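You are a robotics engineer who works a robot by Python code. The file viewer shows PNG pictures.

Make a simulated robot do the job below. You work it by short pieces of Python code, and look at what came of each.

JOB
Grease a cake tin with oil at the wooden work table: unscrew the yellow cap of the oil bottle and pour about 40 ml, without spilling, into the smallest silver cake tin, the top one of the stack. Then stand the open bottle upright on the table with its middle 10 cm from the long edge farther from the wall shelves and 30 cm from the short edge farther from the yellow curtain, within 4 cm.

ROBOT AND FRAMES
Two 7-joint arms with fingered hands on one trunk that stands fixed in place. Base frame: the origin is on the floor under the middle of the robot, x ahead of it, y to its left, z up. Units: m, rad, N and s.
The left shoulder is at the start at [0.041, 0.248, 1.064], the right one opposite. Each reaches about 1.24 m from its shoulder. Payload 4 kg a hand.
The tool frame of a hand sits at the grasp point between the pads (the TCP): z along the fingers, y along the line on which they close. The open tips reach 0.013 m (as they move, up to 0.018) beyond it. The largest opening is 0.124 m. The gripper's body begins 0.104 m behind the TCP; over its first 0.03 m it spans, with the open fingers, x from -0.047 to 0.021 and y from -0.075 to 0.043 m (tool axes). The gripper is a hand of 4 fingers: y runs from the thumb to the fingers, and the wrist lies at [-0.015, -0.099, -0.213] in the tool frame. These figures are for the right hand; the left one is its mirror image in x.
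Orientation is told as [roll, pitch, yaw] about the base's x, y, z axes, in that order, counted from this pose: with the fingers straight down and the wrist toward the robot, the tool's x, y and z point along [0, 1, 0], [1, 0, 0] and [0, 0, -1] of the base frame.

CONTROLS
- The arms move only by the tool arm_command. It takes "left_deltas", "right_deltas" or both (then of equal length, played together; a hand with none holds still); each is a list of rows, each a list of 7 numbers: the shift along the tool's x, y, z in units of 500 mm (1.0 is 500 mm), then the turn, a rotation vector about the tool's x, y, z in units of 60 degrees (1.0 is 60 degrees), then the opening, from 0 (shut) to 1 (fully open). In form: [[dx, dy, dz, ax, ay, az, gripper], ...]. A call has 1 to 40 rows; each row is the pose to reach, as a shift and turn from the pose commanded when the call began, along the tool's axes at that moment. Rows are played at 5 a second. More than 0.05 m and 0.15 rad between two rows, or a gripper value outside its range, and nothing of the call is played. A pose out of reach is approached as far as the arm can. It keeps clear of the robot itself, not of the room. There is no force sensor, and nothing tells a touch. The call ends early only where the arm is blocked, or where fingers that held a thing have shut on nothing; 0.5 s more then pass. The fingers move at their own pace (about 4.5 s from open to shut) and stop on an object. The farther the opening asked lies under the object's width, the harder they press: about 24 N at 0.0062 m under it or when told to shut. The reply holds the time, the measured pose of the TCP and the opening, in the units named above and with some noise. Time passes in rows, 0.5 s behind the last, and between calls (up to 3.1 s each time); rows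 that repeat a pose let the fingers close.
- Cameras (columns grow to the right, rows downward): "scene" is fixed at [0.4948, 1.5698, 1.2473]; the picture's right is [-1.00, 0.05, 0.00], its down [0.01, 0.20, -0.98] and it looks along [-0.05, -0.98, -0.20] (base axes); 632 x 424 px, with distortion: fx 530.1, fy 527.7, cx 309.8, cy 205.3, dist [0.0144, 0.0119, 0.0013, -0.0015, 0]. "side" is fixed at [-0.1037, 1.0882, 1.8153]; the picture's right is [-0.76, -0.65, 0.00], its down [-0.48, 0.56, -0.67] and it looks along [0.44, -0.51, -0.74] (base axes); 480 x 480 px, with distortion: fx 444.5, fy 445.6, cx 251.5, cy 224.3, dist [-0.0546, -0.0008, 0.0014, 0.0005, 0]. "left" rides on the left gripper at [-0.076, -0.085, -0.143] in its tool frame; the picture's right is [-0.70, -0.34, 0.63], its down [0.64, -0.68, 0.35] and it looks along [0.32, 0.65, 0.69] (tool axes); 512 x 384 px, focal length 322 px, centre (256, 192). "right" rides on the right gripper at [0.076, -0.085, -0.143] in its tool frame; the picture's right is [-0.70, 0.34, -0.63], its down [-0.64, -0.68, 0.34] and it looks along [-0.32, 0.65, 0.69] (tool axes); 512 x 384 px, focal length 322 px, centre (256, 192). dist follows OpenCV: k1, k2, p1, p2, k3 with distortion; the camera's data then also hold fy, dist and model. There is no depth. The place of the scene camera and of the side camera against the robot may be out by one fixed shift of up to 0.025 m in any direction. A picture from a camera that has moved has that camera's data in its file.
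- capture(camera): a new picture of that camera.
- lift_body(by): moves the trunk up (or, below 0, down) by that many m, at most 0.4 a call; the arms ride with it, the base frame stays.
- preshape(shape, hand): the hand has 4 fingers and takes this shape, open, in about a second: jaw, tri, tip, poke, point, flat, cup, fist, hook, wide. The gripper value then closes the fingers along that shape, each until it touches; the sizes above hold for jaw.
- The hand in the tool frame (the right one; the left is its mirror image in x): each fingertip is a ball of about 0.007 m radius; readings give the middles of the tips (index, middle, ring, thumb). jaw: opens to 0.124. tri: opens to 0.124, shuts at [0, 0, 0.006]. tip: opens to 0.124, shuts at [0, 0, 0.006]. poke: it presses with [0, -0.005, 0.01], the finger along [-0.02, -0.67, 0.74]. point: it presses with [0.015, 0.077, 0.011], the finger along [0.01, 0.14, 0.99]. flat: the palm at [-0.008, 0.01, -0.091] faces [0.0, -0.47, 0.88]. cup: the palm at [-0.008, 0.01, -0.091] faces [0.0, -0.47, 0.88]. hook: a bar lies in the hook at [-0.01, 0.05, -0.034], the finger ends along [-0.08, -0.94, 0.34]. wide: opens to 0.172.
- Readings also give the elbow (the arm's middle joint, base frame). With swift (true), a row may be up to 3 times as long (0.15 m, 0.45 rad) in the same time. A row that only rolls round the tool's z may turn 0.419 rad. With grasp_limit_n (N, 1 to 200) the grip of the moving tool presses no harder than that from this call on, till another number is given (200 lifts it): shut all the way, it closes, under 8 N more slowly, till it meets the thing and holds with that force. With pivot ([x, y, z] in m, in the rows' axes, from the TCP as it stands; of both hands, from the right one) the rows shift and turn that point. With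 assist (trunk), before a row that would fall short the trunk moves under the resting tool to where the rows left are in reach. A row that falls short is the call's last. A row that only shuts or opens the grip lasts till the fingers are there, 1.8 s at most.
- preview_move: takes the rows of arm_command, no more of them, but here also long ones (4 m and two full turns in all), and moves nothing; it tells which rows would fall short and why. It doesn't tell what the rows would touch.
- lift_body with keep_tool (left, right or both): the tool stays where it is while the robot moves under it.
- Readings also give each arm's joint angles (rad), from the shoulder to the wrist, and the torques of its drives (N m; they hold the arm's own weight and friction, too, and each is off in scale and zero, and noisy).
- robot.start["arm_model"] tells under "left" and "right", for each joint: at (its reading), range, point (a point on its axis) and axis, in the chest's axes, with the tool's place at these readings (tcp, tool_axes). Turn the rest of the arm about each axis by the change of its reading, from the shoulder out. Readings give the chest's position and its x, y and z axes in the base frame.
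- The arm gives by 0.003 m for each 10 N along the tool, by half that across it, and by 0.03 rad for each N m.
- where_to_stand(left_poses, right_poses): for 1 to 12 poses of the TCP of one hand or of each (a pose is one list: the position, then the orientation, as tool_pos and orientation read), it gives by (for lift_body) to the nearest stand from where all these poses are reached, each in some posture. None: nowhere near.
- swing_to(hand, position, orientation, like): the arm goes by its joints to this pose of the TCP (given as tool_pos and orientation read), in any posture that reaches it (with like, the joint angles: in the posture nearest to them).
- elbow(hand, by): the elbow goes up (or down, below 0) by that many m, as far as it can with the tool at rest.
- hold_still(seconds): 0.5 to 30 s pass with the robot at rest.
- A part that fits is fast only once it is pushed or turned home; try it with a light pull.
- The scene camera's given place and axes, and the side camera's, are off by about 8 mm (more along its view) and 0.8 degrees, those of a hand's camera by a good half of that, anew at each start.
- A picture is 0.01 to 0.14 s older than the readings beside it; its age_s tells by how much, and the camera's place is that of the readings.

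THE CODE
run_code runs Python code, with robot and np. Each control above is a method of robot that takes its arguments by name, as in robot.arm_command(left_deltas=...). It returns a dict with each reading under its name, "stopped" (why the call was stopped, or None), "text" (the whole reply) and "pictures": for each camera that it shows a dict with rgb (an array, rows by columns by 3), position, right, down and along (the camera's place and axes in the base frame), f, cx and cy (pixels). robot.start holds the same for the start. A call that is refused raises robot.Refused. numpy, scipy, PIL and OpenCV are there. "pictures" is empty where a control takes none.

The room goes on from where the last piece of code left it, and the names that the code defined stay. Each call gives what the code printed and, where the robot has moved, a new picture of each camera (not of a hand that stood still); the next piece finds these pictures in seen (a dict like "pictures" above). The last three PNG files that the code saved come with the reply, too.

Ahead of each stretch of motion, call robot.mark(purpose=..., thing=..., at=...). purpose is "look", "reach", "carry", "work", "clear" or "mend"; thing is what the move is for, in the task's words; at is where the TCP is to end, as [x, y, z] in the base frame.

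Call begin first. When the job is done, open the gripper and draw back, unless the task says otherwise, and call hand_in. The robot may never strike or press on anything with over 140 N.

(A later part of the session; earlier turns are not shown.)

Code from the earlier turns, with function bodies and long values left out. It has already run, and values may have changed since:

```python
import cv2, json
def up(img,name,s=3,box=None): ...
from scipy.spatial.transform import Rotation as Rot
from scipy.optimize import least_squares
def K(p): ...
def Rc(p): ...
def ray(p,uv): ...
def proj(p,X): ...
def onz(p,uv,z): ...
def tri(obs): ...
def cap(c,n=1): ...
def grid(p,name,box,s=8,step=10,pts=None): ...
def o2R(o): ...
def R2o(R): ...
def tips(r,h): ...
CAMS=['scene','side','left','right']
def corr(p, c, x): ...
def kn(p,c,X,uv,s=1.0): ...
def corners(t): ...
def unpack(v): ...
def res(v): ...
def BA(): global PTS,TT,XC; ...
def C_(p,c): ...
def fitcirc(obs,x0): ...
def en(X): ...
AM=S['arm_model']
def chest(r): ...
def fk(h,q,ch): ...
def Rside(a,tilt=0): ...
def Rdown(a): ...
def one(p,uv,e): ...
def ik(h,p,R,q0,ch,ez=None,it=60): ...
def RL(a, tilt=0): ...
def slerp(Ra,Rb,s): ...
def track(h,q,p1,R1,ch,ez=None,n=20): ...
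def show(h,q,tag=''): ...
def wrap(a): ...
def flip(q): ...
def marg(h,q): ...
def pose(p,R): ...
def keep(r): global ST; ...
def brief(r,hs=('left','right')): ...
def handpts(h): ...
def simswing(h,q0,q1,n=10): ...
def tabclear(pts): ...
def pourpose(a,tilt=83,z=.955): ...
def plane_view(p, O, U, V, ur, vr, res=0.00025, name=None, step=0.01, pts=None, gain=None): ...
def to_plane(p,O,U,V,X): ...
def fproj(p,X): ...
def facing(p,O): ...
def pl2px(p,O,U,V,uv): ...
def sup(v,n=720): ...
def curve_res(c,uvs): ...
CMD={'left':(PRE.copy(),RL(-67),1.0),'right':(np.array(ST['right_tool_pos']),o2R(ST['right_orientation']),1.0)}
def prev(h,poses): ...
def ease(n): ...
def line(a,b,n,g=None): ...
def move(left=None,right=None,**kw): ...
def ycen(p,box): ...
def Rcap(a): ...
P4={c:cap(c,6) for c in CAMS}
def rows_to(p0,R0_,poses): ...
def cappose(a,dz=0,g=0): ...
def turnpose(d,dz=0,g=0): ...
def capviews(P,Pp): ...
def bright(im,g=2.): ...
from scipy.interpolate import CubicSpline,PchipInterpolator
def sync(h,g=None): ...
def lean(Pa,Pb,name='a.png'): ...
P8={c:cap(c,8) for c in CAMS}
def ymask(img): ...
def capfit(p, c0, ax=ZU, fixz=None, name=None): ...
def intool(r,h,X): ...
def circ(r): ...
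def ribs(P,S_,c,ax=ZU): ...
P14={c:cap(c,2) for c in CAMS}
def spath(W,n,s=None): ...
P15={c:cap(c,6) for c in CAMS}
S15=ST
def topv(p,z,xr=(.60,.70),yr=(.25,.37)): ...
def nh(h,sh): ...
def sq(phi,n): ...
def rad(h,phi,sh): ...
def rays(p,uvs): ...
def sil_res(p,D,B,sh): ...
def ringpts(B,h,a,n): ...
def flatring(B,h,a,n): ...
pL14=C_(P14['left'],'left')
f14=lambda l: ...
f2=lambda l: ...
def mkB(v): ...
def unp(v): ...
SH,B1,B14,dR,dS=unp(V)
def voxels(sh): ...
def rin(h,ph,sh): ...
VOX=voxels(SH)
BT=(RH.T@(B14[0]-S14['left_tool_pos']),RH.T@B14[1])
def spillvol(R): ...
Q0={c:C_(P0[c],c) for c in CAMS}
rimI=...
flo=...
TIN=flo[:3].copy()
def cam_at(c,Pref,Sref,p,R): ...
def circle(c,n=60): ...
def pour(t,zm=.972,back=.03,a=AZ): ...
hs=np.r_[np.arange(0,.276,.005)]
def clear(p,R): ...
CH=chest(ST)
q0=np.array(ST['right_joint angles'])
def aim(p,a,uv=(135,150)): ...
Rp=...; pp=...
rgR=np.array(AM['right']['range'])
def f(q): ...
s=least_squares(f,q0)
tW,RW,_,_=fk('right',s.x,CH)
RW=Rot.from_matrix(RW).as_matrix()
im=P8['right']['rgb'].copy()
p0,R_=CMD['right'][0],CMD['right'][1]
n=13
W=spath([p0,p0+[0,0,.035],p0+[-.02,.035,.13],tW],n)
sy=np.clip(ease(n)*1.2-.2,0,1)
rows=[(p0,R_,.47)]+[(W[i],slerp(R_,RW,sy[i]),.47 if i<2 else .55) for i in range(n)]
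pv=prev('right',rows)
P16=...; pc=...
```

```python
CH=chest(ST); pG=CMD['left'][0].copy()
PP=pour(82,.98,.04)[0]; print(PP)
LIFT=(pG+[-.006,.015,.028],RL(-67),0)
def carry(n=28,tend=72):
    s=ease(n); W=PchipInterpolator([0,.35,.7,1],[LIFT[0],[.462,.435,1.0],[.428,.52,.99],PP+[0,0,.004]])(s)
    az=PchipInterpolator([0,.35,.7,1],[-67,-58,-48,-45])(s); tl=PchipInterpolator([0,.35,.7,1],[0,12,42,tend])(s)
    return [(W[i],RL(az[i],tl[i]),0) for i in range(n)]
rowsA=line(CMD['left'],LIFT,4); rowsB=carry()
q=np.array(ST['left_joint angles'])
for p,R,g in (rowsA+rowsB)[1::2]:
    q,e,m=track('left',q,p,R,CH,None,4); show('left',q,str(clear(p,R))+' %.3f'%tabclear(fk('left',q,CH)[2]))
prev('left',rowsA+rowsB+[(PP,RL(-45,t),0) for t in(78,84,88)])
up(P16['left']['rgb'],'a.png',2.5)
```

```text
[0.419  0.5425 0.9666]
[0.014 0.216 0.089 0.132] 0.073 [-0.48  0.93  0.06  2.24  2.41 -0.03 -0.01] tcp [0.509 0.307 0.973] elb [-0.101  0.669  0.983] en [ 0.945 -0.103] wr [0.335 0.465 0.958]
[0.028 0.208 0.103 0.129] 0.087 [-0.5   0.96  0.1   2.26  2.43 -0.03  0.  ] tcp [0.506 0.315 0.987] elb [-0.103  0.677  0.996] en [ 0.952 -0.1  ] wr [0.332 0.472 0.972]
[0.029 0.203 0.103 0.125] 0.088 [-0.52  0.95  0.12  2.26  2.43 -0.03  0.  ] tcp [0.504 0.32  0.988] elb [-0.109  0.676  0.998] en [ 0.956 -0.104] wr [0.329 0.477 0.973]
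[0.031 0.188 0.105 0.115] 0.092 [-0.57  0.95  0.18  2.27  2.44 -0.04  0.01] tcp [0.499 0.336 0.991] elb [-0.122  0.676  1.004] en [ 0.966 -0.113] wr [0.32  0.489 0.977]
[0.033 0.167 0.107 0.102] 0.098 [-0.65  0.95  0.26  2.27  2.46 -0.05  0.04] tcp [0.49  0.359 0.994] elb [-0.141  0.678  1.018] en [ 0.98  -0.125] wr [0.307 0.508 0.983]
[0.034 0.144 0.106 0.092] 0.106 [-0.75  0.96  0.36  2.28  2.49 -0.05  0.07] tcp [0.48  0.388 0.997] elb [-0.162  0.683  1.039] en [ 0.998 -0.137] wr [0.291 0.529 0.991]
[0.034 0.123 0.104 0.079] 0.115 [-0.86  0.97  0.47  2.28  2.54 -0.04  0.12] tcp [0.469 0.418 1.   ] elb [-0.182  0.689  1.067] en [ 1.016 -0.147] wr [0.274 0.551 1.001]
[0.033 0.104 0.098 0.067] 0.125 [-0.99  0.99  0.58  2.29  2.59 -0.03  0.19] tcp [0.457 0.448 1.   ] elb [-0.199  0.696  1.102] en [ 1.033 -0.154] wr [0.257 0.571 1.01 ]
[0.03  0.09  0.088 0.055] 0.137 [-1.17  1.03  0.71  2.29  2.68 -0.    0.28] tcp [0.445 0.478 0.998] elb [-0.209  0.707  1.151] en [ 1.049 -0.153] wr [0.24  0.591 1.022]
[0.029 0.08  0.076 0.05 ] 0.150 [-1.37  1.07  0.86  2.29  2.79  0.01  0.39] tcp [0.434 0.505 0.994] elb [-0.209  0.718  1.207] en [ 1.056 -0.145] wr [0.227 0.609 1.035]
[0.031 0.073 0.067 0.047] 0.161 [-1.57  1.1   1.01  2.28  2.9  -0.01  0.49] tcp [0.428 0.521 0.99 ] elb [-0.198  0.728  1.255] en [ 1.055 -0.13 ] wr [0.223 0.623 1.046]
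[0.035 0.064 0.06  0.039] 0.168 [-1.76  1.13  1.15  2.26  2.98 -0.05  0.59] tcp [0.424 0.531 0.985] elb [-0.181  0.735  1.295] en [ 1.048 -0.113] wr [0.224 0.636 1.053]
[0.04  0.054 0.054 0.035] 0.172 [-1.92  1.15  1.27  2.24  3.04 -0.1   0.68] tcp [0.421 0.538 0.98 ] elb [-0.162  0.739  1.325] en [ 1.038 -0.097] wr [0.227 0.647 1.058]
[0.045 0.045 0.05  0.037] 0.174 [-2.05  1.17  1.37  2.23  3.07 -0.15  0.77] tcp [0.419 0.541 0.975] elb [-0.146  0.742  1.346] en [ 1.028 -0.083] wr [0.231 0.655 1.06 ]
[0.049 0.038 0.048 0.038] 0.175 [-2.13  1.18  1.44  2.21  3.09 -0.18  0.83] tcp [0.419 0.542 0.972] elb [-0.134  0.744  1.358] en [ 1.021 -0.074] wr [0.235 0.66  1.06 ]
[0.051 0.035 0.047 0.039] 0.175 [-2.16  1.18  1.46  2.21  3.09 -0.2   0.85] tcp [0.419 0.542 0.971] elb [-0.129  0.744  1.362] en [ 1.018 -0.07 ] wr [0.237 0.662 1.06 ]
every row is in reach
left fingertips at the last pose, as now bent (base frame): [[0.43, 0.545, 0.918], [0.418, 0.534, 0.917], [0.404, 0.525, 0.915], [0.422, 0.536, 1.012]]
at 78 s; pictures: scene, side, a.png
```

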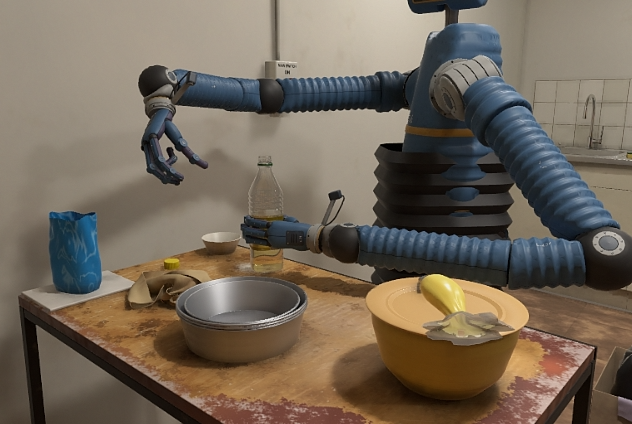

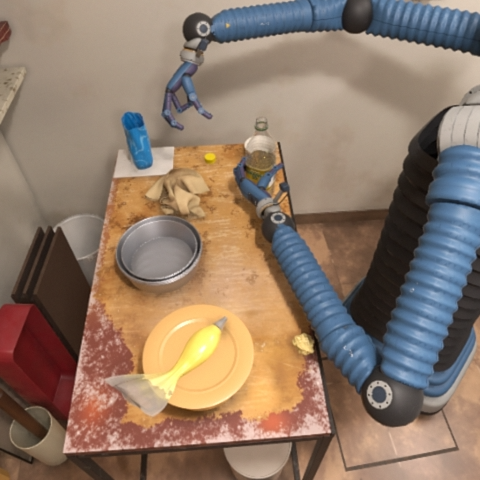

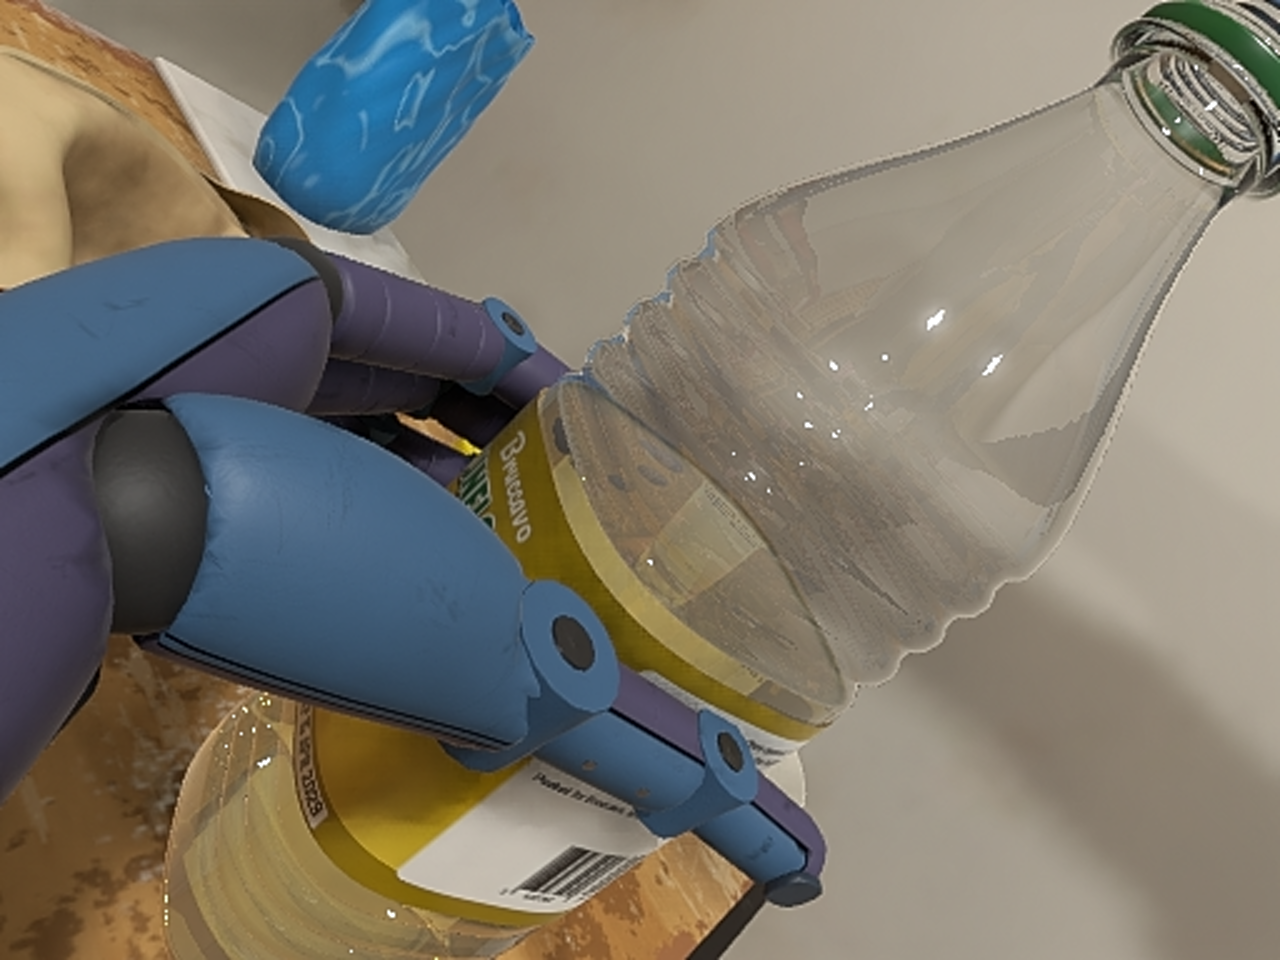

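```python
def carry(azs,tls,mid,PP,n=28):
    s=ease(n); k=[0,.35,.7,1]; W=PchipInterpolator(k,[LIFT[0],mid,PP+[.006,-.02,.022],PP+[0,0,.004]])(s)
    az=PchipInterpolator(k,azs)(s); tl=PchipInterpolator(k,tls)(s)
    return [(W[i],RL(az[i],tl[i]),0) for i in range(n)]
for azs,tls,mid in(([-67,-67,-58,-48],[0,4,32,72],[.455,.44,.995]),([-67,-67,-60,-52],[0,3,28,72],[.45,.45,.995]),([-67,-64,-55,-45],[0,3,28,72],[.45,.44,.995])):
    PP_=pour(82,.98,.04,azs[-1])[0]; rb=carry(azs,tls,mid,PP_)+[(PP_,RL(azs[-1],83),0)]
    q=np.array(ST['left_joint angles']); print(azs)
    for i,(p,R,g) in enumerate(rowsA+rb):
        q,e,m=track('left',q,p,R,CH,None,2)
        if i%4==0: show('left',q,str(clear(p,R))+' %.3f'%tabclear(fk('left',q,CH)[2]))
```

```text
[-67, -67, -58, -48]
[0.004 0.22  0.079 0.136] 0.063 [-0.46  0.92  0.03  2.23  2.4  -0.03 -0.02] tcp [0.511 0.302 0.963] elb [-0.099  0.663  0.974] en [ 0.939 -0.106] wr [0.337 0.46  0.948]
[0.028 0.207 0.103 0.127] 0.087 [-0.51  0.95  0.1   2.26  2.43 -0.03  0.  ] tcp [0.506 0.316 0.987] elb [-0.105  0.676  0.996] en [ 0.953 -0.101] wr [0.331 0.474 0.972]
[0.031 0.177 0.106 0.104] 0.090 [-0.59  0.93  0.23  2.25  2.44 -0.12  0.01] tcp [0.493 0.348 0.99 ] elb [-0.134  0.67   1.   ] en [ 0.969 -0.126] wr [0.318 0.506 0.976]
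[0.033 0.126 0.107 0.073] 0.097 [-0.72  0.89  0.41  2.22  2.48 -0.26  0.03] tcp [0.469 0.406 0.994] elb [-0.176  0.663  1.015] en [ 0.994 -0.161] wr [0.294 0.563 0.983]
[0.03  0.083 0.1   0.047] 0.108 [-0.88  0.89  0.59  2.17  2.54 -0.35  0.12] tcp [0.442 0.47  0.994] elb [-0.212  0.667  1.053] en [ 1.022 -0.183] wr [0.264 0.623 0.994]
[0.023 0.069 0.076 0.039] 0.137 [-1.24  1.    0.82  2.18  2.62 -0.27  0.41] tcp [0.42  0.524 0.99 ] elb [-0.228  0.701  1.166] en [ 1.058 -0.171] wr [0.229 0.659 1.023]
[0.029 0.061 0.057 0.036] 0.161 [-1.63  1.1   1.08  2.19  2.71 -0.23  0.74] tcp [0.414 0.543 0.982] elb [-0.197  0.728  1.27 ] en [ 1.055 -0.129] wr [0.225 0.669 1.047]
[0.045 0.042 0.048 0.036] 0.173 [-1.93  1.15  1.3   2.18  2.77 -0.27  1.03] tcp [0.412 0.549 0.973] elb [-0.161  0.739  1.328] en [ 1.037 -0.096] wr [0.233 0.676 1.058]
[0.068 0.02  0.049 0.05 ] 0.178 [-2.12  1.19  1.46  2.15  2.8  -0.4   1.26] tcp [0.412 0.549 0.967] elb [-0.129  0.746  1.355] en [ 1.019 -0.069] wr [0.249 0.69  1.063]
[-67, -67, -60, -52]
[0.004 0.22  0.079 0.136] 0.063 [-0.46  0.92  0.03  2.23  2.4  -0.03 -0.02] tcp [0.511 0.302 0.963] elb [-0.099  0.663  0.974] en [ 0.939 -0.106] wr [0.337 0.46  0.948]
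[0.028 0.207 0.103 0.127] 0.087 [-0.51  0.95  0.1   2.26  2.43 -0.03  0.  ] tcp [0.506 0.316 0.987] elb [-0.105  0.676  0.996] en [ 0.953 -0.101] wr [0.331 0.474 0.972]
[0.031 0.174 0.106 0.102] 0.090 [-0.6   0.92  0.24  2.25  2.44 -0.13  0.01] tcp [0.491 0.352 0.99 ] elb [-0.137  0.669  1.   ] en [ 0.97  -0.129] wr [0.317 0.509 0.976]
[0.034 0.119 0.108 0.069] 0.096 [-0.73  0.87  0.43  2.21  2.48 -0.28  0.02] tcp [0.465 0.414 0.994] elb [-0.182  0.657  1.011] en [ 0.994 -0.169] wr [0.291 0.572 0.982]
[0.031 0.075 0.102 0.045] 0.105 [-0.87  0.86  0.6   2.16  2.54 -0.4   0.09] tcp [0.436 0.48  0.994] elb [-0.22   0.656  1.042] en [ 1.02  -0.197] wr [0.258 0.635 0.991]
[0.022 0.066 0.079 0.034] 0.131 [-1.17  0.94  0.8   2.16  2.6  -0.35  0.35] tcp [0.411 0.534 0.99 ] elb [-0.242  0.687  1.141] en [ 1.057 -0.191] wr [0.223 0.674 1.016]
[0.026 0.062 0.058 0.039] 0.157 [-1.55  1.07  1.03  2.16  2.67 -0.31  0.69] tcp [0.404 0.553 0.982] elb [-0.213  0.721  1.25 ] en [ 1.061 -0.146] wr [0.22  0.686 1.043]
[0.044 0.043 0.048 0.035] 0.172 [-1.86  1.14  1.26  2.15  2.71 -0.38  1.03] tcp [0.403 0.559 0.973] elb [-0.173  0.736  1.317] en [ 1.043 -0.107] wr [0.231 0.697 1.058]
[0.068 0.02  0.049 0.05 ] 0.178 [-2.03  1.18  1.4   2.1   2.72 -0.52  1.29] tcp [0.402 0.559 0.967] elb [-0.141  0.744  1.342] en [ 1.026 -0.078] wr [0.25  0.711 1.063]
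[-67, -64, -55, -45]
[0.004 0.22  0.079 0.136] 0.063 [-0.46  0.92  0.03  2.23  2.4  -0.03 -0.02] tcp [0.511 0.302 0.963] elb [-0.099  0.663  0.974] en [ 0.939 -0.106] wr [0.337 0.46  0.948]
[0.028 0.207 0.103 0.128] 0.087 [-0.51  0.95  0.1   2.26  2.43 -0.03  0.  ] tcp [0.506 0.316 0.987] elb [-0.105  0.676  0.996] en [ 0.953 -0.101] wr [0.331 0.474 0.972]
[0.031 0.177 0.106 0.105] 0.090 [-0.6   0.92  0.23  2.25  2.44 -0.12  0.01] tcp [0.49  0.349 0.99 ] elb [-0.138  0.668  1.   ] en [ 0.971 -0.13 ] wr [0.314 0.506 0.976]
[0.034 0.127 0.108 0.078] 0.096 [-0.74  0.87  0.42  2.23  2.47 -0.23  0.02] tcp [0.463 0.407 0.994] elb [-0.187  0.656  1.012] en [ 0.996 -0.174] wr [0.284 0.559 0.982]
[0.031 0.084 0.102 0.052] 0.105 [-0.88  0.85  0.58  2.2   2.52 -0.28  0.09] tcp [0.441 0.468 0.994] elb [-0.223  0.655  1.043] en [ 1.022 -0.2  ] wr [0.253 0.61  0.991]
[0.022 0.068 0.079 0.036] 0.131 [-1.18  0.97  0.77  2.21  2.63 -0.19  0.34] tcp [0.427 0.517 0.99 ] elb [-0.232  0.694  1.148] en [ 1.056 -0.178] wr [0.228 0.641 1.016]
[0.026 0.062 0.058 0.038] 0.157 [-1.6   1.1   1.04  2.23  2.78 -0.12  0.64] tcp [0.421 0.536 0.982] elb [-0.197  0.728  1.263] en [ 1.055 -0.129] wr [0.224 0.65  1.043]
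[0.044 0.043 0.048 0.035] 0.172 [-1.99  1.16  1.33  2.22  2.89 -0.17  0.93] tcp [0.419 0.542 0.973] elb [-0.151  0.742  1.336] en [ 1.032 -0.087] wr [0.233 0.659 1.058]
[0.068 0.02  0.049 0.05 ] 0.178 [-2.24  1.19  1.54  2.18  2.94 -0.32  1.17] tcp [0.419 0.542 0.967] elb [-0.114  0.747  1.37 ] en [ 1.01  -0.058] wr [0.249 0.674 1.063]
at 78 s; pictures: none, as the robot has not moved
```

```python
noz,e=tri([(Q0['side'],(226,318)),(C_(P4['right'],'right'),(204,10))]); print('nozzle',noz,e)
AZ=-48; PP=pour(82,.98,.04,AZ)[0]
rowsB=carry([-67,-67,-58,-48],[0,4,32,72],[.455,.44,.995],PP)
dn=min(np.linalg.norm(p+R@[.015,-.099,-.213]-noz) for p,R,g in rowsB); print('wrist centre to nozzle',dn)
pv=prev('left',rowsA+rowsB+[(PP,RL(AZ,t),0) for t in(78,84,88)])
def gcen(p):
    im=p['rgb'][:110,400:].astype(float); m=(im[...,1]>1.25*im[...,0]+3)&(im[...,1]>1.1*im[...,2]); y,x=np.nonzero(m); return np.array([x.mean()+400,y.mean()]),m.sum()
def tmatch(a,b,box,m=25):
    x0,y0,x1,y1=box; A=cv2.cvtColor(a,cv2.COLOR_RGB2GRAY); B=cv2.cvtColor(b,cv2.COLOR_RGB2GRAY)
    r=cv2.matchTemplate(B[y0-m:y1+m,x0-m:x1+m],A[y0:y1,x0:x1],cv2.TM_CCOEFF_NORMED); y,x=np.unravel_index(r.argmax(),r.shape); return np.array([x-m,y-m]),r.max()
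if pv['text'].startswith('every') and dn>.075:
    robot.mark(purpose='carry',thing='oil bottle',at=[float(x) for x in PP])
    r=move(left=rowsA); brief(r,['left']); print(r['left_fingertips'])
    P17={'left':cap('left',1)}; S17=ST
    d,cc=tmatch(P16['left']['rgb'],P17['left']['rgb'],(198,170,216,220)); print(d,cc,gcen(P16['left']),gcen(P17['left']))
    if np.abs(d).max()<=8 and np.linalg.norm(gcen(P16['left'])[0]-gcen(P17['left'])[0])<25:
        r=move(left=rowsB); brief(r,['left']); print(r['left_fingertips'])
        P18={c:cap(c,3) for c in ['scene','side','right','left']}; S18=ST
        up(P18['left']['rgb'],'a.png',2.5); up(P18['right']['rgb'],'b.png',5,(0,30,240,250)); up(P18['scene']['rgb'],'c.png',5,(170,170,430,370))
```

```text
nozzle [0.259  0.7429 0.956 ] [0.0021633123055913223, 0.0021633123055911268]
wrist centre to nozzle 0.10993144787157506
every row is in reach
left fingertips at the last pose, as now bent (base frame): [[0.422, 0.552, 0.918], [0.411, 0.541, 0.917], [0.395, 0.533, 0.915], [0.415, 0.543, 1.012]]
left pos err mm [ 0.   1.4 -0.5] rot err deg [-0.21  0.03 -0.08]
t 79.7 stopped None chest [-0.0249, 0.0068, 1.2722]
left [0.5063, 0.3161, 0.9865] [-1.574, 0.002, 0.4] w 0.0874 elb [-0.1048, 0.6768, 0.9949] [ 0.953 -0.101] 
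   q [-0.518, 0.958, 0.11, 2.278, 2.416, -0.021, 0.012] tau [12.17, 18.53, 16.87, 11.93, -0.17, 0.12, -0.61]
[[-0.0072, 0.0484, 0.006], [0.0101, 0.0495, 0.0059], [0.0258, 0.0496, 0.0013], [0.0013, -0.0468, 0.0068]]
[-1  1] 0.9626863 (array([490.0985,  18.3246]), np.int64(650)) (array([489.0578,  21.6968]), np.int64(709))
left pos err mm [-0.4  0.1 -1.3] rot err deg [ 0.44 -0.19 -0.13]
t 85.8 stopped None chest [-0.0244, 0.0074, 1.2694]
left [0.4113, 0.5496, 0.9693] [-1.56, 1.249, 0.741] w 0.0889 elb [-0.2475, 0.6434, 1.0622] [ 1.031 -0.225] 
   q [-0.951, 0.822, 0.85, 2.199, 1.745, -0.86, 1.922] tau [-3.59, 14.94, 19.28, 9.39, 0.86, 1.67, -0.81]
[[-0.0068, 0.0501, 0.0058], [0.0094, 0.05, 0.0055], [0.0256, 0.0508, 0.0011], [0.0001, -0.0462, 0.0069]]
at 86 s; pictures: scene, left, side, a.png, b.png, c.png
```

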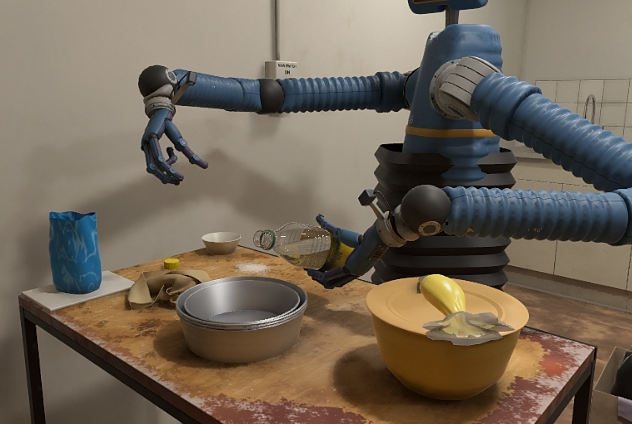

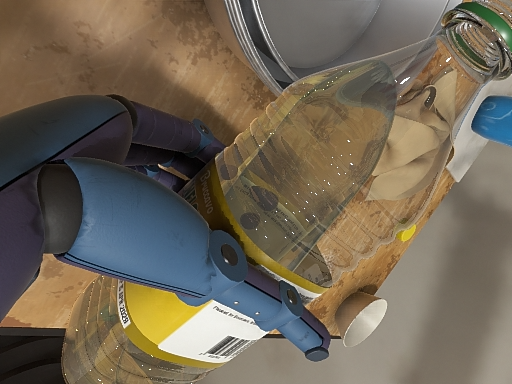

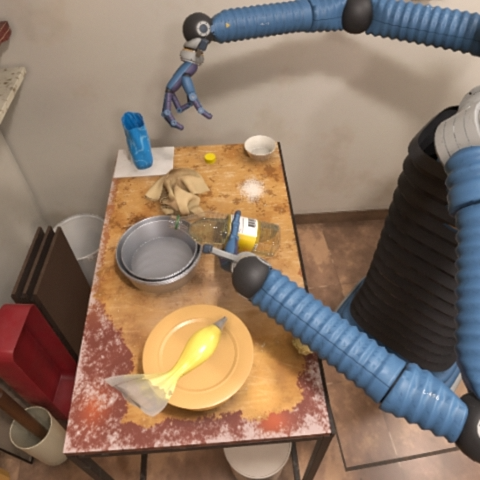

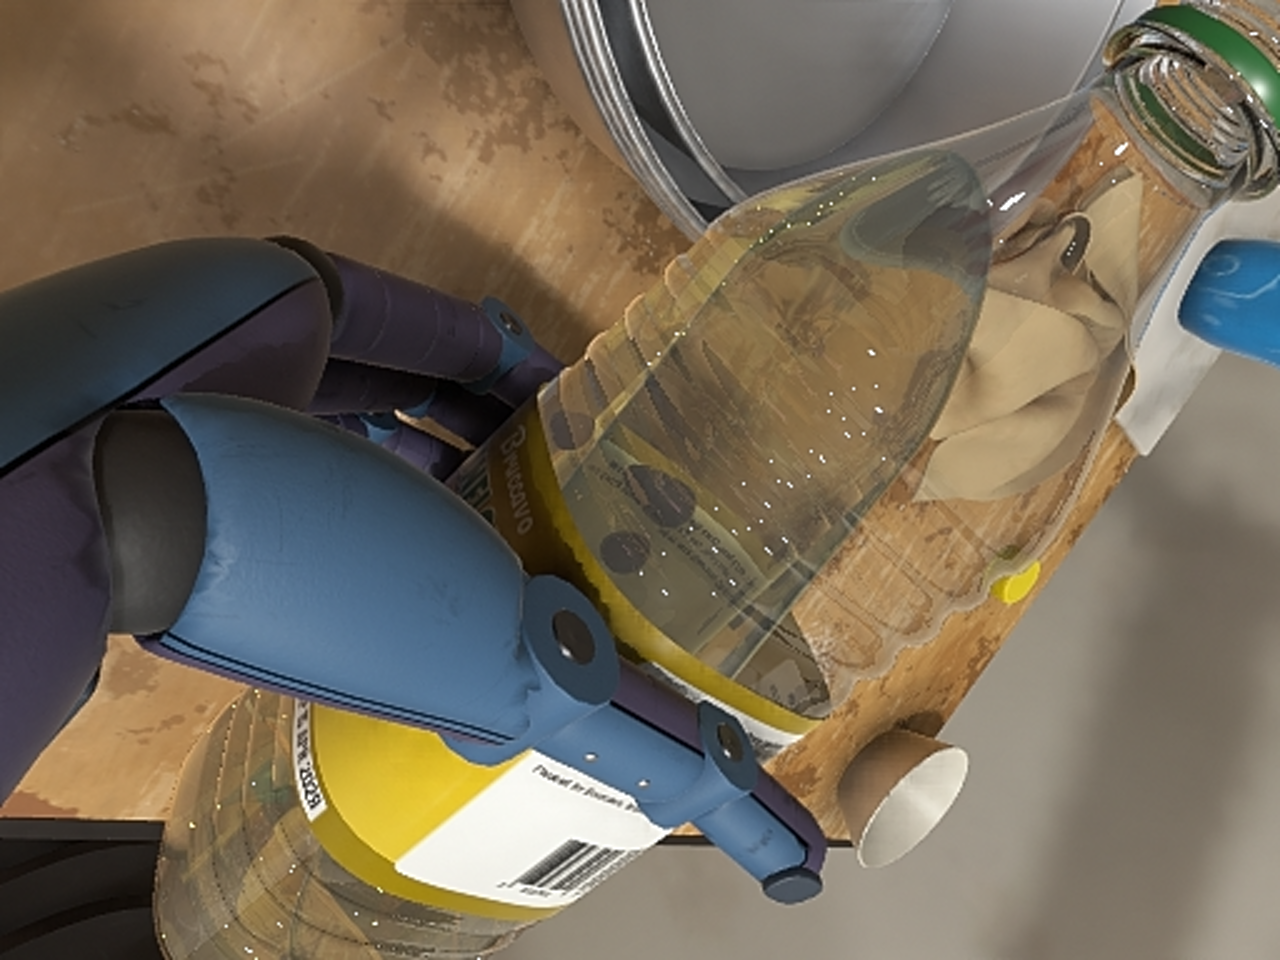

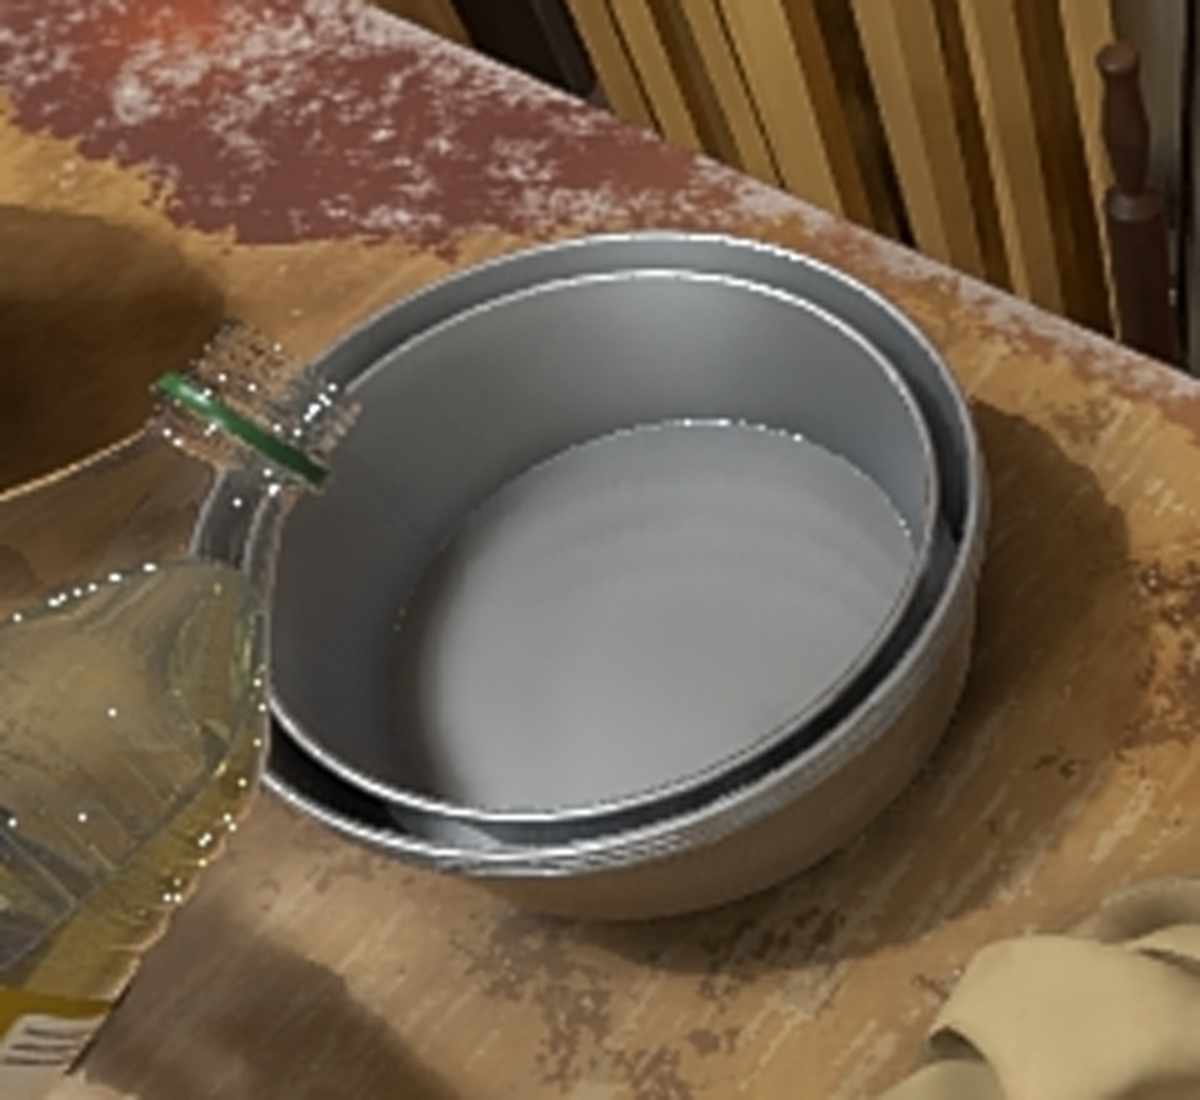

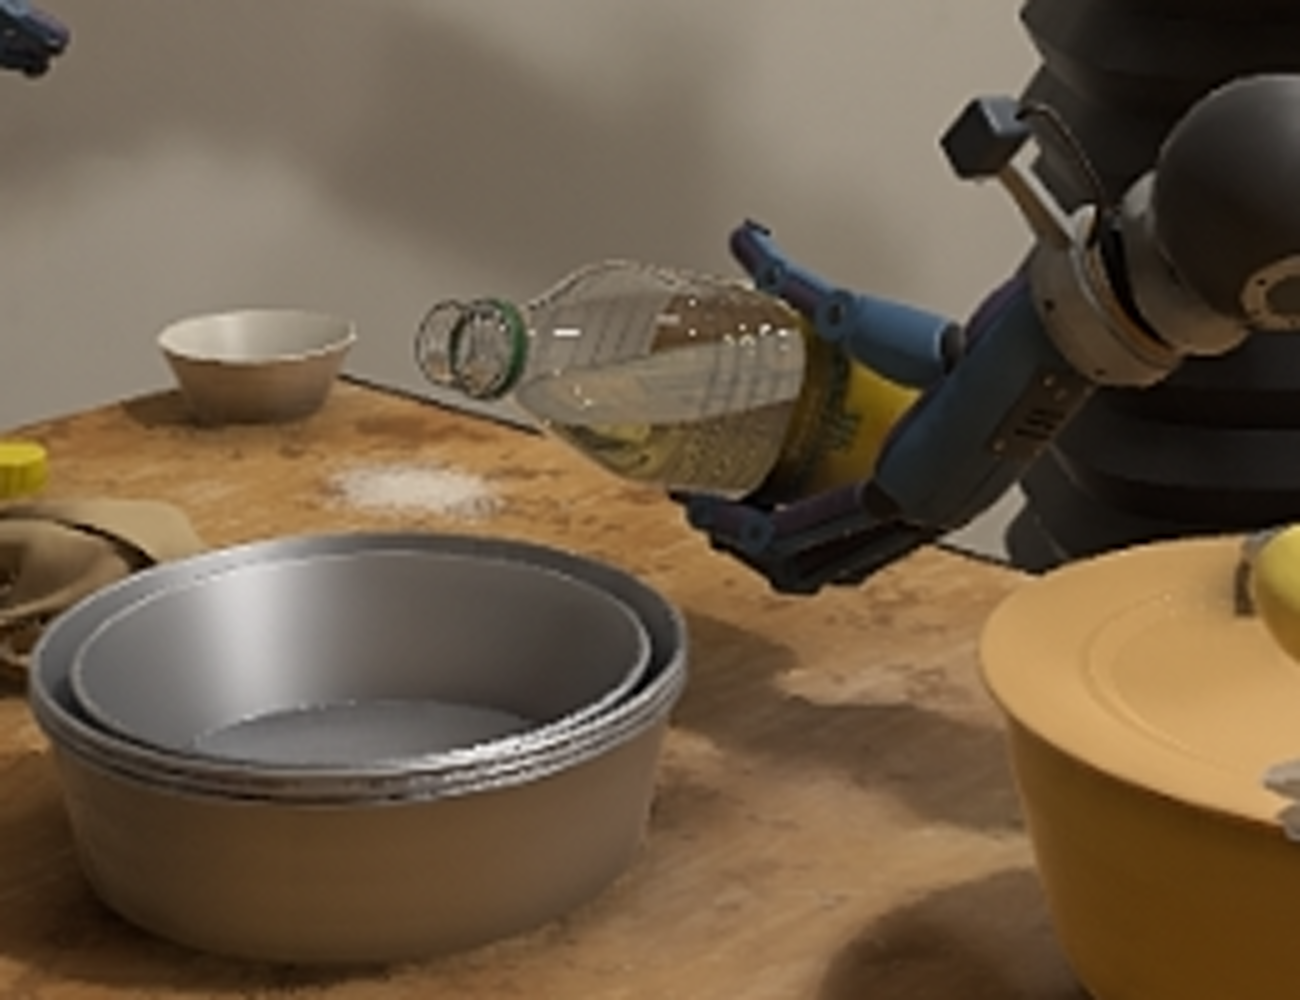

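```python
def camframe(p,B): R=Rc(p); return R@(B[0]-p['position']),R@B[1]
def worldframe(p,Bc): R=Rc(p); return p['position']+R.T@Bc[0],R.T@Bc[1]
PI=dict(position=np.zeros(3),right=np.array([1.,0,0]),down=np.array([0,1.,0]),along=np.array([0,0,1.]),f=322.4,cx=256.,cy=192.)
BC14=camframe(pL14,B14)
def hit(uv,Bc,a):
    o,d=ray(PI,uv); s=np.linspace(.08,.3,4401); X=(np.outer(s,d)-Bc[0])@Bc[1]; g=np.hypot(X[:,0],X[:,1])-a*sq(np.arctan2(X[:,1],X[:,0]),SH['n']); return X[np.argmax(g<0)]
LM=[(206,179),(209,207),(164,348),(220,314),(216,351),(124,314),(240,347)]
LX=np.array([hit(uv,BC14,SH['al']) for uv in LM]); print(LX)
def gray(im): return np.log(im.astype(np.float32)@np.array([.2,.3,.5],np.float32)+10)
def lmtrack(img,ref=None,w=9,m=12):
    A=gray(P14['left']['rgb'] if ref is None else ref); B=gray(img); out=[]; cc=[]
    for u,v in LM:
        r=cv2.matchTemplate(B[v-w-m:v+w+m+1,u-w-m:u+w+m+1],A[v-w:v+w+1,u-w:u+w+1],cv2.TM_CCOEFF_NORMED); y,x=np.unravel_index(r[1:-1,1:-1].argmax(),(2*m-1,2*m-1)); x+=1;y+=1
        g=np.array([r[y,x+1]-r[y,x-1],r[y+1,x]-r[y-1,x]])/2; H=np.array([[r[y,x+1]-2*r[y,x]+r[y,x-1],0],[0,r[y+1,x]-2*r[y,x]+r[y-1,x]]]); H[0,1]=H[1,0]=(r[y+1,x+1]+r[y-1,x-1]-r[y+1,x-1]-r[y-1,x+1])/4
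        d=np.clip(-np.linalg.solve(H,g),-1,1); out.append([u+x-m+d[0],v+y-m+d[1]]); cc.append(r.max())
    return np.array(out),np.array(cc)
def samp(im,pts): pts=np.asarray(pts,np.float32); return cv2.remap(im.astype(np.float32),pts[...,0],pts[...,1],cv2.INTER_LINEAR,borderMode=cv2.BORDER_REPLICATE)
def ringobs(img,Bc):
    # centre line of the green ring's near side, and its left end
    im=img.astype(np.float32); gr=np.clip((im[...,1]-im[...,0])/(im[...,1]+10)*3-.2,0,1)
    X=ringpts(Bc,(SH['hg0']+SH['hg1'])/2,SH['rg'],2); c=fproj(PI,X); nr=X-(Bc[0]+Bc[1][:,2]*.2587); ok=((nr*X).sum(1)/np.linalg.norm(X,axis=1)/SH['rg']<-.3)&(c[:,0]<506)&(c[:,1]>4); ok[-1]=False
    out=[]
    for i in np.nonzero(ok)[0][::12]:
        t=c[i+1]-c[i]; t/=np.linalg.norm(t); nn=np.array([t[1],-t[0]]); s=np.linspace(-9,9,37); w=samp(gr,(c[i]+s[:,None]*nn)[None])[0]
        if w.sum()>6: out.append(c[i]+nn*(w@s)/w.sum())
    return np.array(out)
def labobs(img,Bc):
    im=img.astype(np.float32); sat=(im[...,0]-im[...,2])/(im[...,0]+5)
    X=ringpts(Bc,SH['hl'],SH['al'],SH['n']); c=fproj(PI,X); nr=X-(Bc[0]+Bc[1][:,2]*SH['hl']); ok=((nr*X).sum(1)/np.linalg.norm(X,axis=1)/np.linalg.norm(nr,axis=1)<-.35); ok[-1]=False
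    out=[]
    for i in np.nonzero(ok)[0][::14]:
        t=c[i+1]-c[i]; t/=np.linalg.norm(t); nn=np.array([t[1],-t[0]]); nn*=np.sign(nn@[1,-1]); s=np.linspace(-5,5,41); w=-np.gradient(samp(sat,(c[i]+s[:,None]*nn)[None])[0]); w=np.maximum(0,w-.5*w.max())
        if w.sum()>0: out.append(c[i]+nn*(w@s)/w.sum())
    return np.array(out)
def posefit(img,Bc=None):
    Bc=BC14 if Bc is None else Bc
    uv,cc=lmtrack(img); wt=(cc>.75)*1.
    for it in range(3):
        ro=ringobs(img,Bc); lo=labobs(img,Bc); c0=Bc[0]+Bc[1][:,2]*.13
        def mk(v): R=Rot.from_rotvec(v[3:]*.01).as_matrix(); return (c0+R@(Bc[0]-c0)+v[:3]*.001,R@Bc[1])
        def f(v):
            B=mk(v); return np.r_[((fproj(PI,B[0]+LX@B[1].T)-uv)*wt[:,None]).ravel()*1.5,curve_res(fproj(PI,ringpts(B,(SH['hg0']+SH['hg1'])/2,SH['rg'],2)),ro),curve_res(fproj(PI,ringpts(B,SH['hl'],SH['al'],SH['n'])),lo)]
        s=least_squares(f,np.zeros(6),loss='soft_l1',f_scale=.5); Bc=mk(s.x)
    return Bc,np.sqrt(np.mean(s.fun**2)),cc
HH,PP_=np.meshgrid(np.arange(.13,.2756,.0005),np.linspace(0,2*np.pi,361),indexing='ij'); RI=rin(HH,PP_,SH); MESH=np.stack([RI*np.cos(PP_),RI*np.sin(PP_),HH],-1)
def contour(B,z):
    g=MESH@B[1][2]+B[0][2]-z; i,j=np.nonzero(g[:,:-1]*g[:,1:]<0); s=(g[i,j]/(g[i,j]-g[i,j+1]))[:,None]
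    return B[0]+(MESH[i,j]*(1-s)+MESH[i,j+1]*s)@B[1].T
def level(B,V): return B[0][2]+np.partition(VOX@B[1][2],int(V*1000))[int(V*1000)]
def volume(B,z): return (VOX@B[1][2]<z-B[0][2]).sum()/1000
def lipz(B): return ringpts(B,.2755,.013,2)[:,2].min()
V0=np.interp(SH['ho'],[.140,.141],[(VOX[:,2]<h).sum()/1000 for h in(.140,.141)]); print(V0)
for P in(P14,P16,P17,P18):
    Bc,e,cc=posefit(P['left']['rgb']); B=worldframe(C_(P['left'],'left'),Bc); print(np.round(e,2),np.round(cc,2),B[0],B[1][:,2],np.degrees(np.arccos(B[1][2,2])))
z=level(B,V0); print('level',z,'lip',lipz(B),'mouth',B[0]+.2755*B[1][:,2])
def overlay(P,B,z):
    X=np.vstack([contour(B,z)[::9],ringpts(B,.2587,SH['rg'],2)[::30]])
    grid(P['left'],'a.png',(200,0,512,300),4,step=20,pts=fproj(C_(P['left'],'left'),X))
    grid(P['right'],'b.png',(0,50,130,240),6,step=20,pts=fproj(C_(P['right'],'right'),X))
    if 'scene' in P: grid(P['scene'],'c.png',(235,210,345,300),10,step=20,pts=fproj(C_(P['scene'],'scene'),X))
overlay(P18,B,z)
for i in range(4): p=robot.capture(camera='left')['pictures']['left']; print(p['position'],p['along'],p['right'],p['age_s'])
```

```text
[[ 0.0114  0.0407  0.1304]
 [-0.0082  0.0409  0.1289]
 [-0.0388  0.0221  0.0685]
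 [-0.0399  0.0174  0.1025]
 [-0.041  -0.0019  0.0777]
 [-0.021   0.0391  0.061 ]
 [-0.0406 -0.0124  0.0844]]
745.578344922421
0.49 [1. 1. 1. 1. 1. 1. 1.] [0.5148 0.3096 0.837 ] [0.0107 0.0162 0.9998] 1.1099420750895186
0.55 [0.91 0.91 1.   0.8  0.98 0.78 0.86] [0.5164 0.3093 0.8371] [0.0102 0.0079 0.9999] 0.7396511076512431
3.2 [0.92 0.92 0.99 0.75 0.97 0.87 0.87] [0.508  0.3244 0.8642] [0.0213 0.0063 0.9998] 1.2712031725835637
0.61 [0.7  0.67 0.99 0.72 0.96 0.36 0.94] [0.3227 0.4834 0.9247] [0.7263 0.6208 0.2952] 72.83164551731255
level 0.9685486682585147 lip 0.9935522969911393 mouth [0.5228 0.6544 1.006 ]
[0.352  0.6857 1.0751] [ 0.3887 -0.5756 -0.7193] [ 0.8376 -0.1044  0.5362] 0.047
[0.352  0.6857 1.0751] [ 0.3887 -0.5756 -0.7193] [ 0.8376 -0.1044  0.5362] 0.047
[0.352  0.6857 1.0751] [ 0.3887 -0.5756 -0.7193] [ 0.8376 -0.1044  0.5362] 0.047
[0.352  0.6857 1.0751] [ 0.3887 -0.5756 -0.7193] [ 0.8376 -0.1044  0.5362] 0.047
at 86 s; pictures: a.png, b.png, c.png
```

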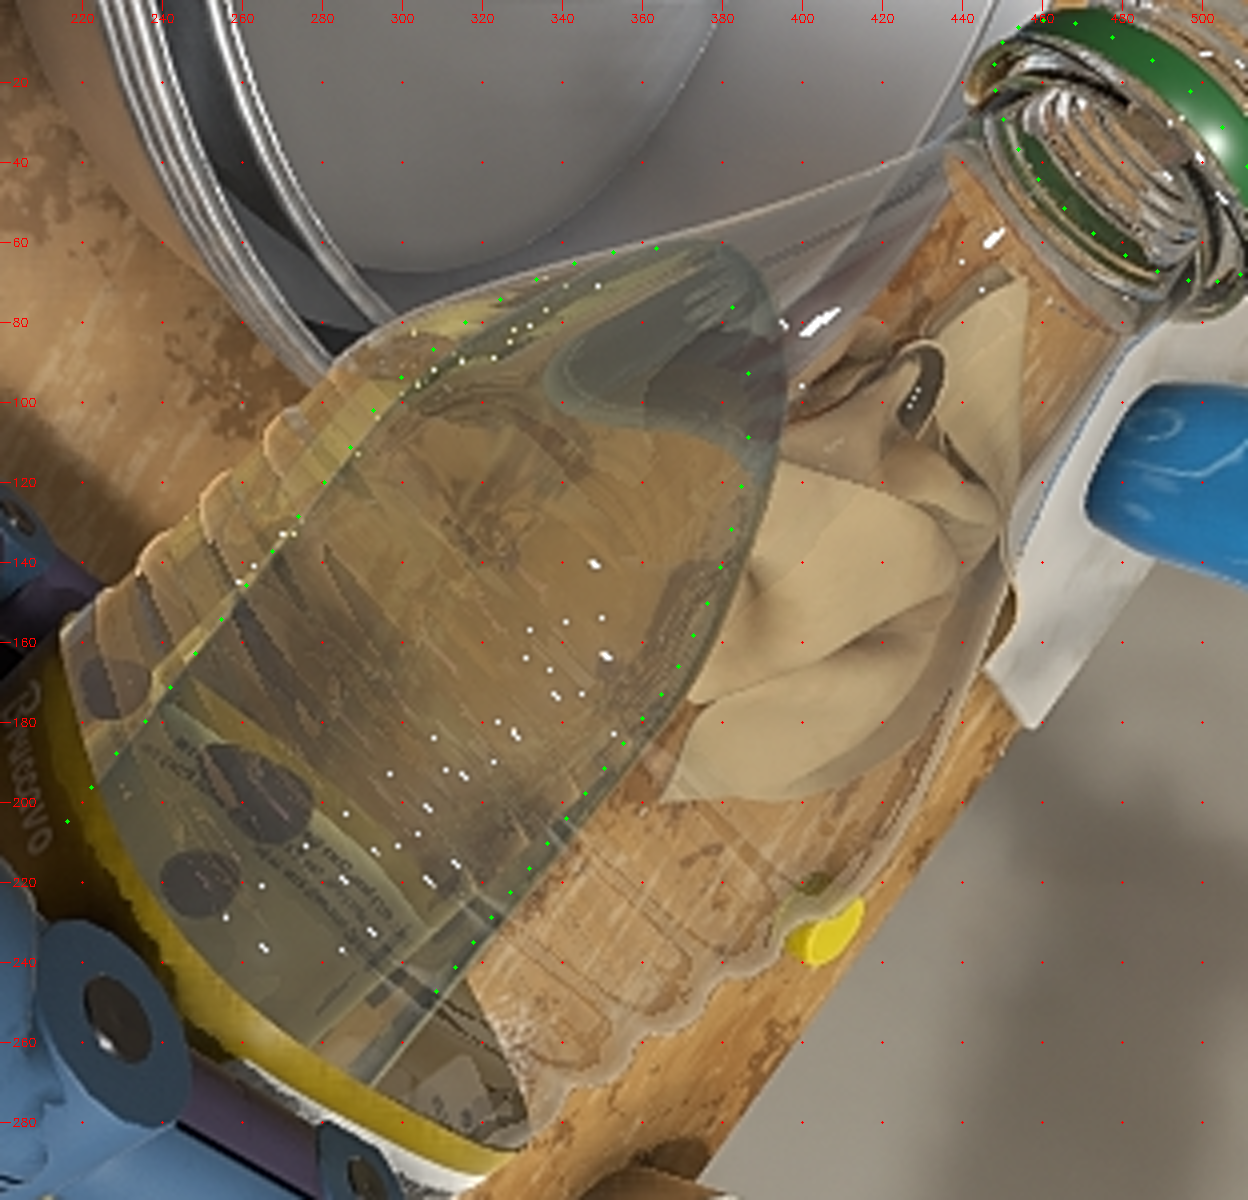

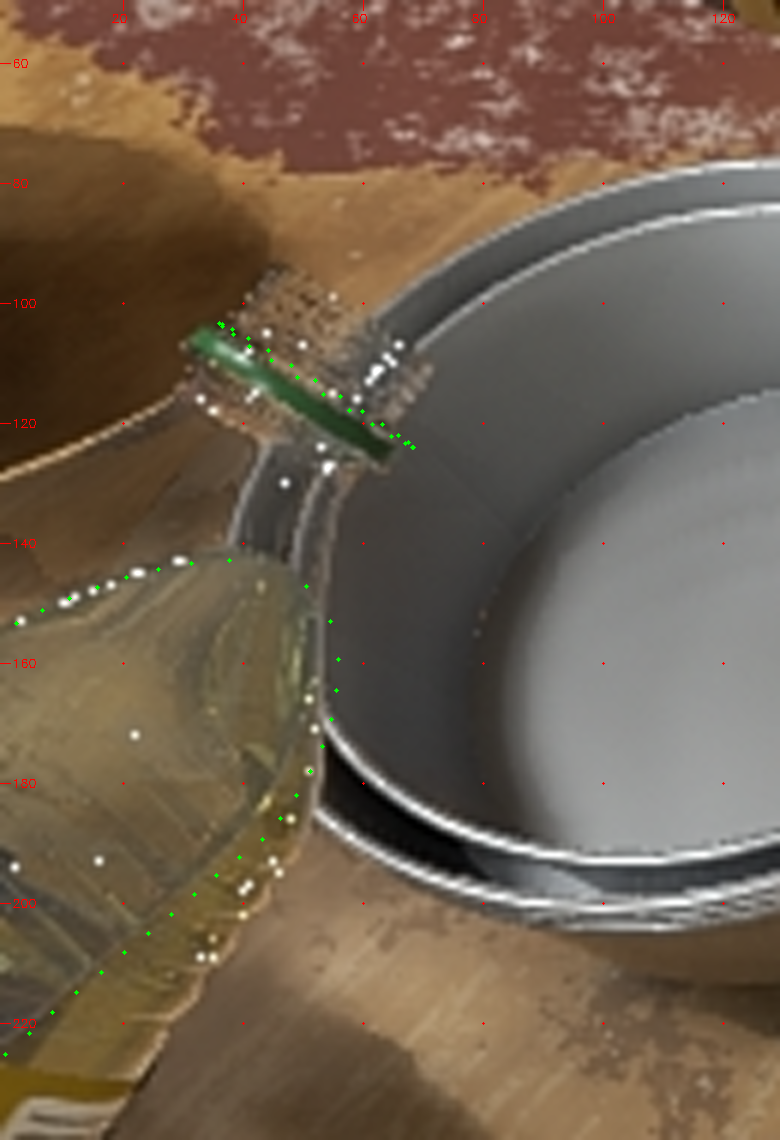

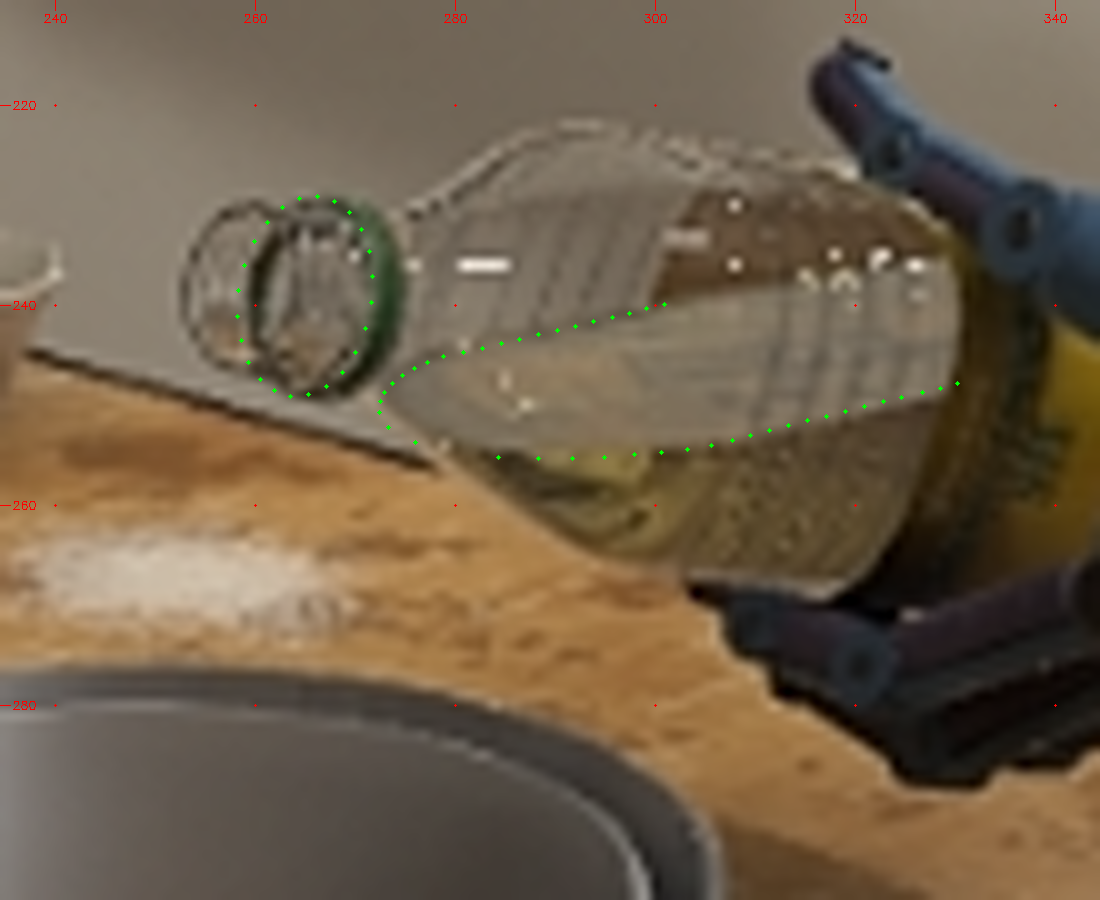

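```python
PP2=PP+.006*RL(AZ)[:,1]+[0,0,.001]
robot.mark(purpose='work',thing='oil into the smallest silver cake tin',at=[float(x) for x in PP2])
r=move(left=line(CMD['left'],(PP2,RL(AZ,78.7),0),10)); brief(r,['left'])
P19={c:cap(c,4) for c in ['scene','right','left']}; S19=ST
Bc,e,cc=posefit(P19['left']['rgb']); B=worldframe(C_(P19['left'],'left'),Bc); z=level(B,V0)
print(np.round(e,2),np.round(cc,2),np.degrees(np.arccos(B[1][2,2])),'level',z,'lip',lipz(B),'mouth',B[0]+.2755*B[1][:,2])
overlay(P19,B,z)
```

```text
left pos err mm [1.3 1.4 0.5] rot err deg [ 0.33 -0.06 -0.2 ]
t 88.0 stopped None chest [-0.0255, 0.0068, 1.2699]
left [0.4174, 0.5549, 0.9681] [-1.553, 1.369, 0.747] w 0.0905 elb [-0.2316, 0.6363, 1.0206] [ 1.014 -0.219] 
   q [-0.831, 0.785, 0.827, 2.166, 1.737, -1.026, 2.014] tau [-1.19, 17.04, 19.15, 8.06, 1.06, 1.4, -0.83]
0.66 [0.8  0.88 0.96 0.86 0.96 0.33 0.89] 78.2862745433286 level 0.9615042333306615 lip 0.9716895654463493 mouth [0.5281 0.6612 0.9844]
at 89 s; pictures: scene, left, side, a.png, b.png, c.png
```

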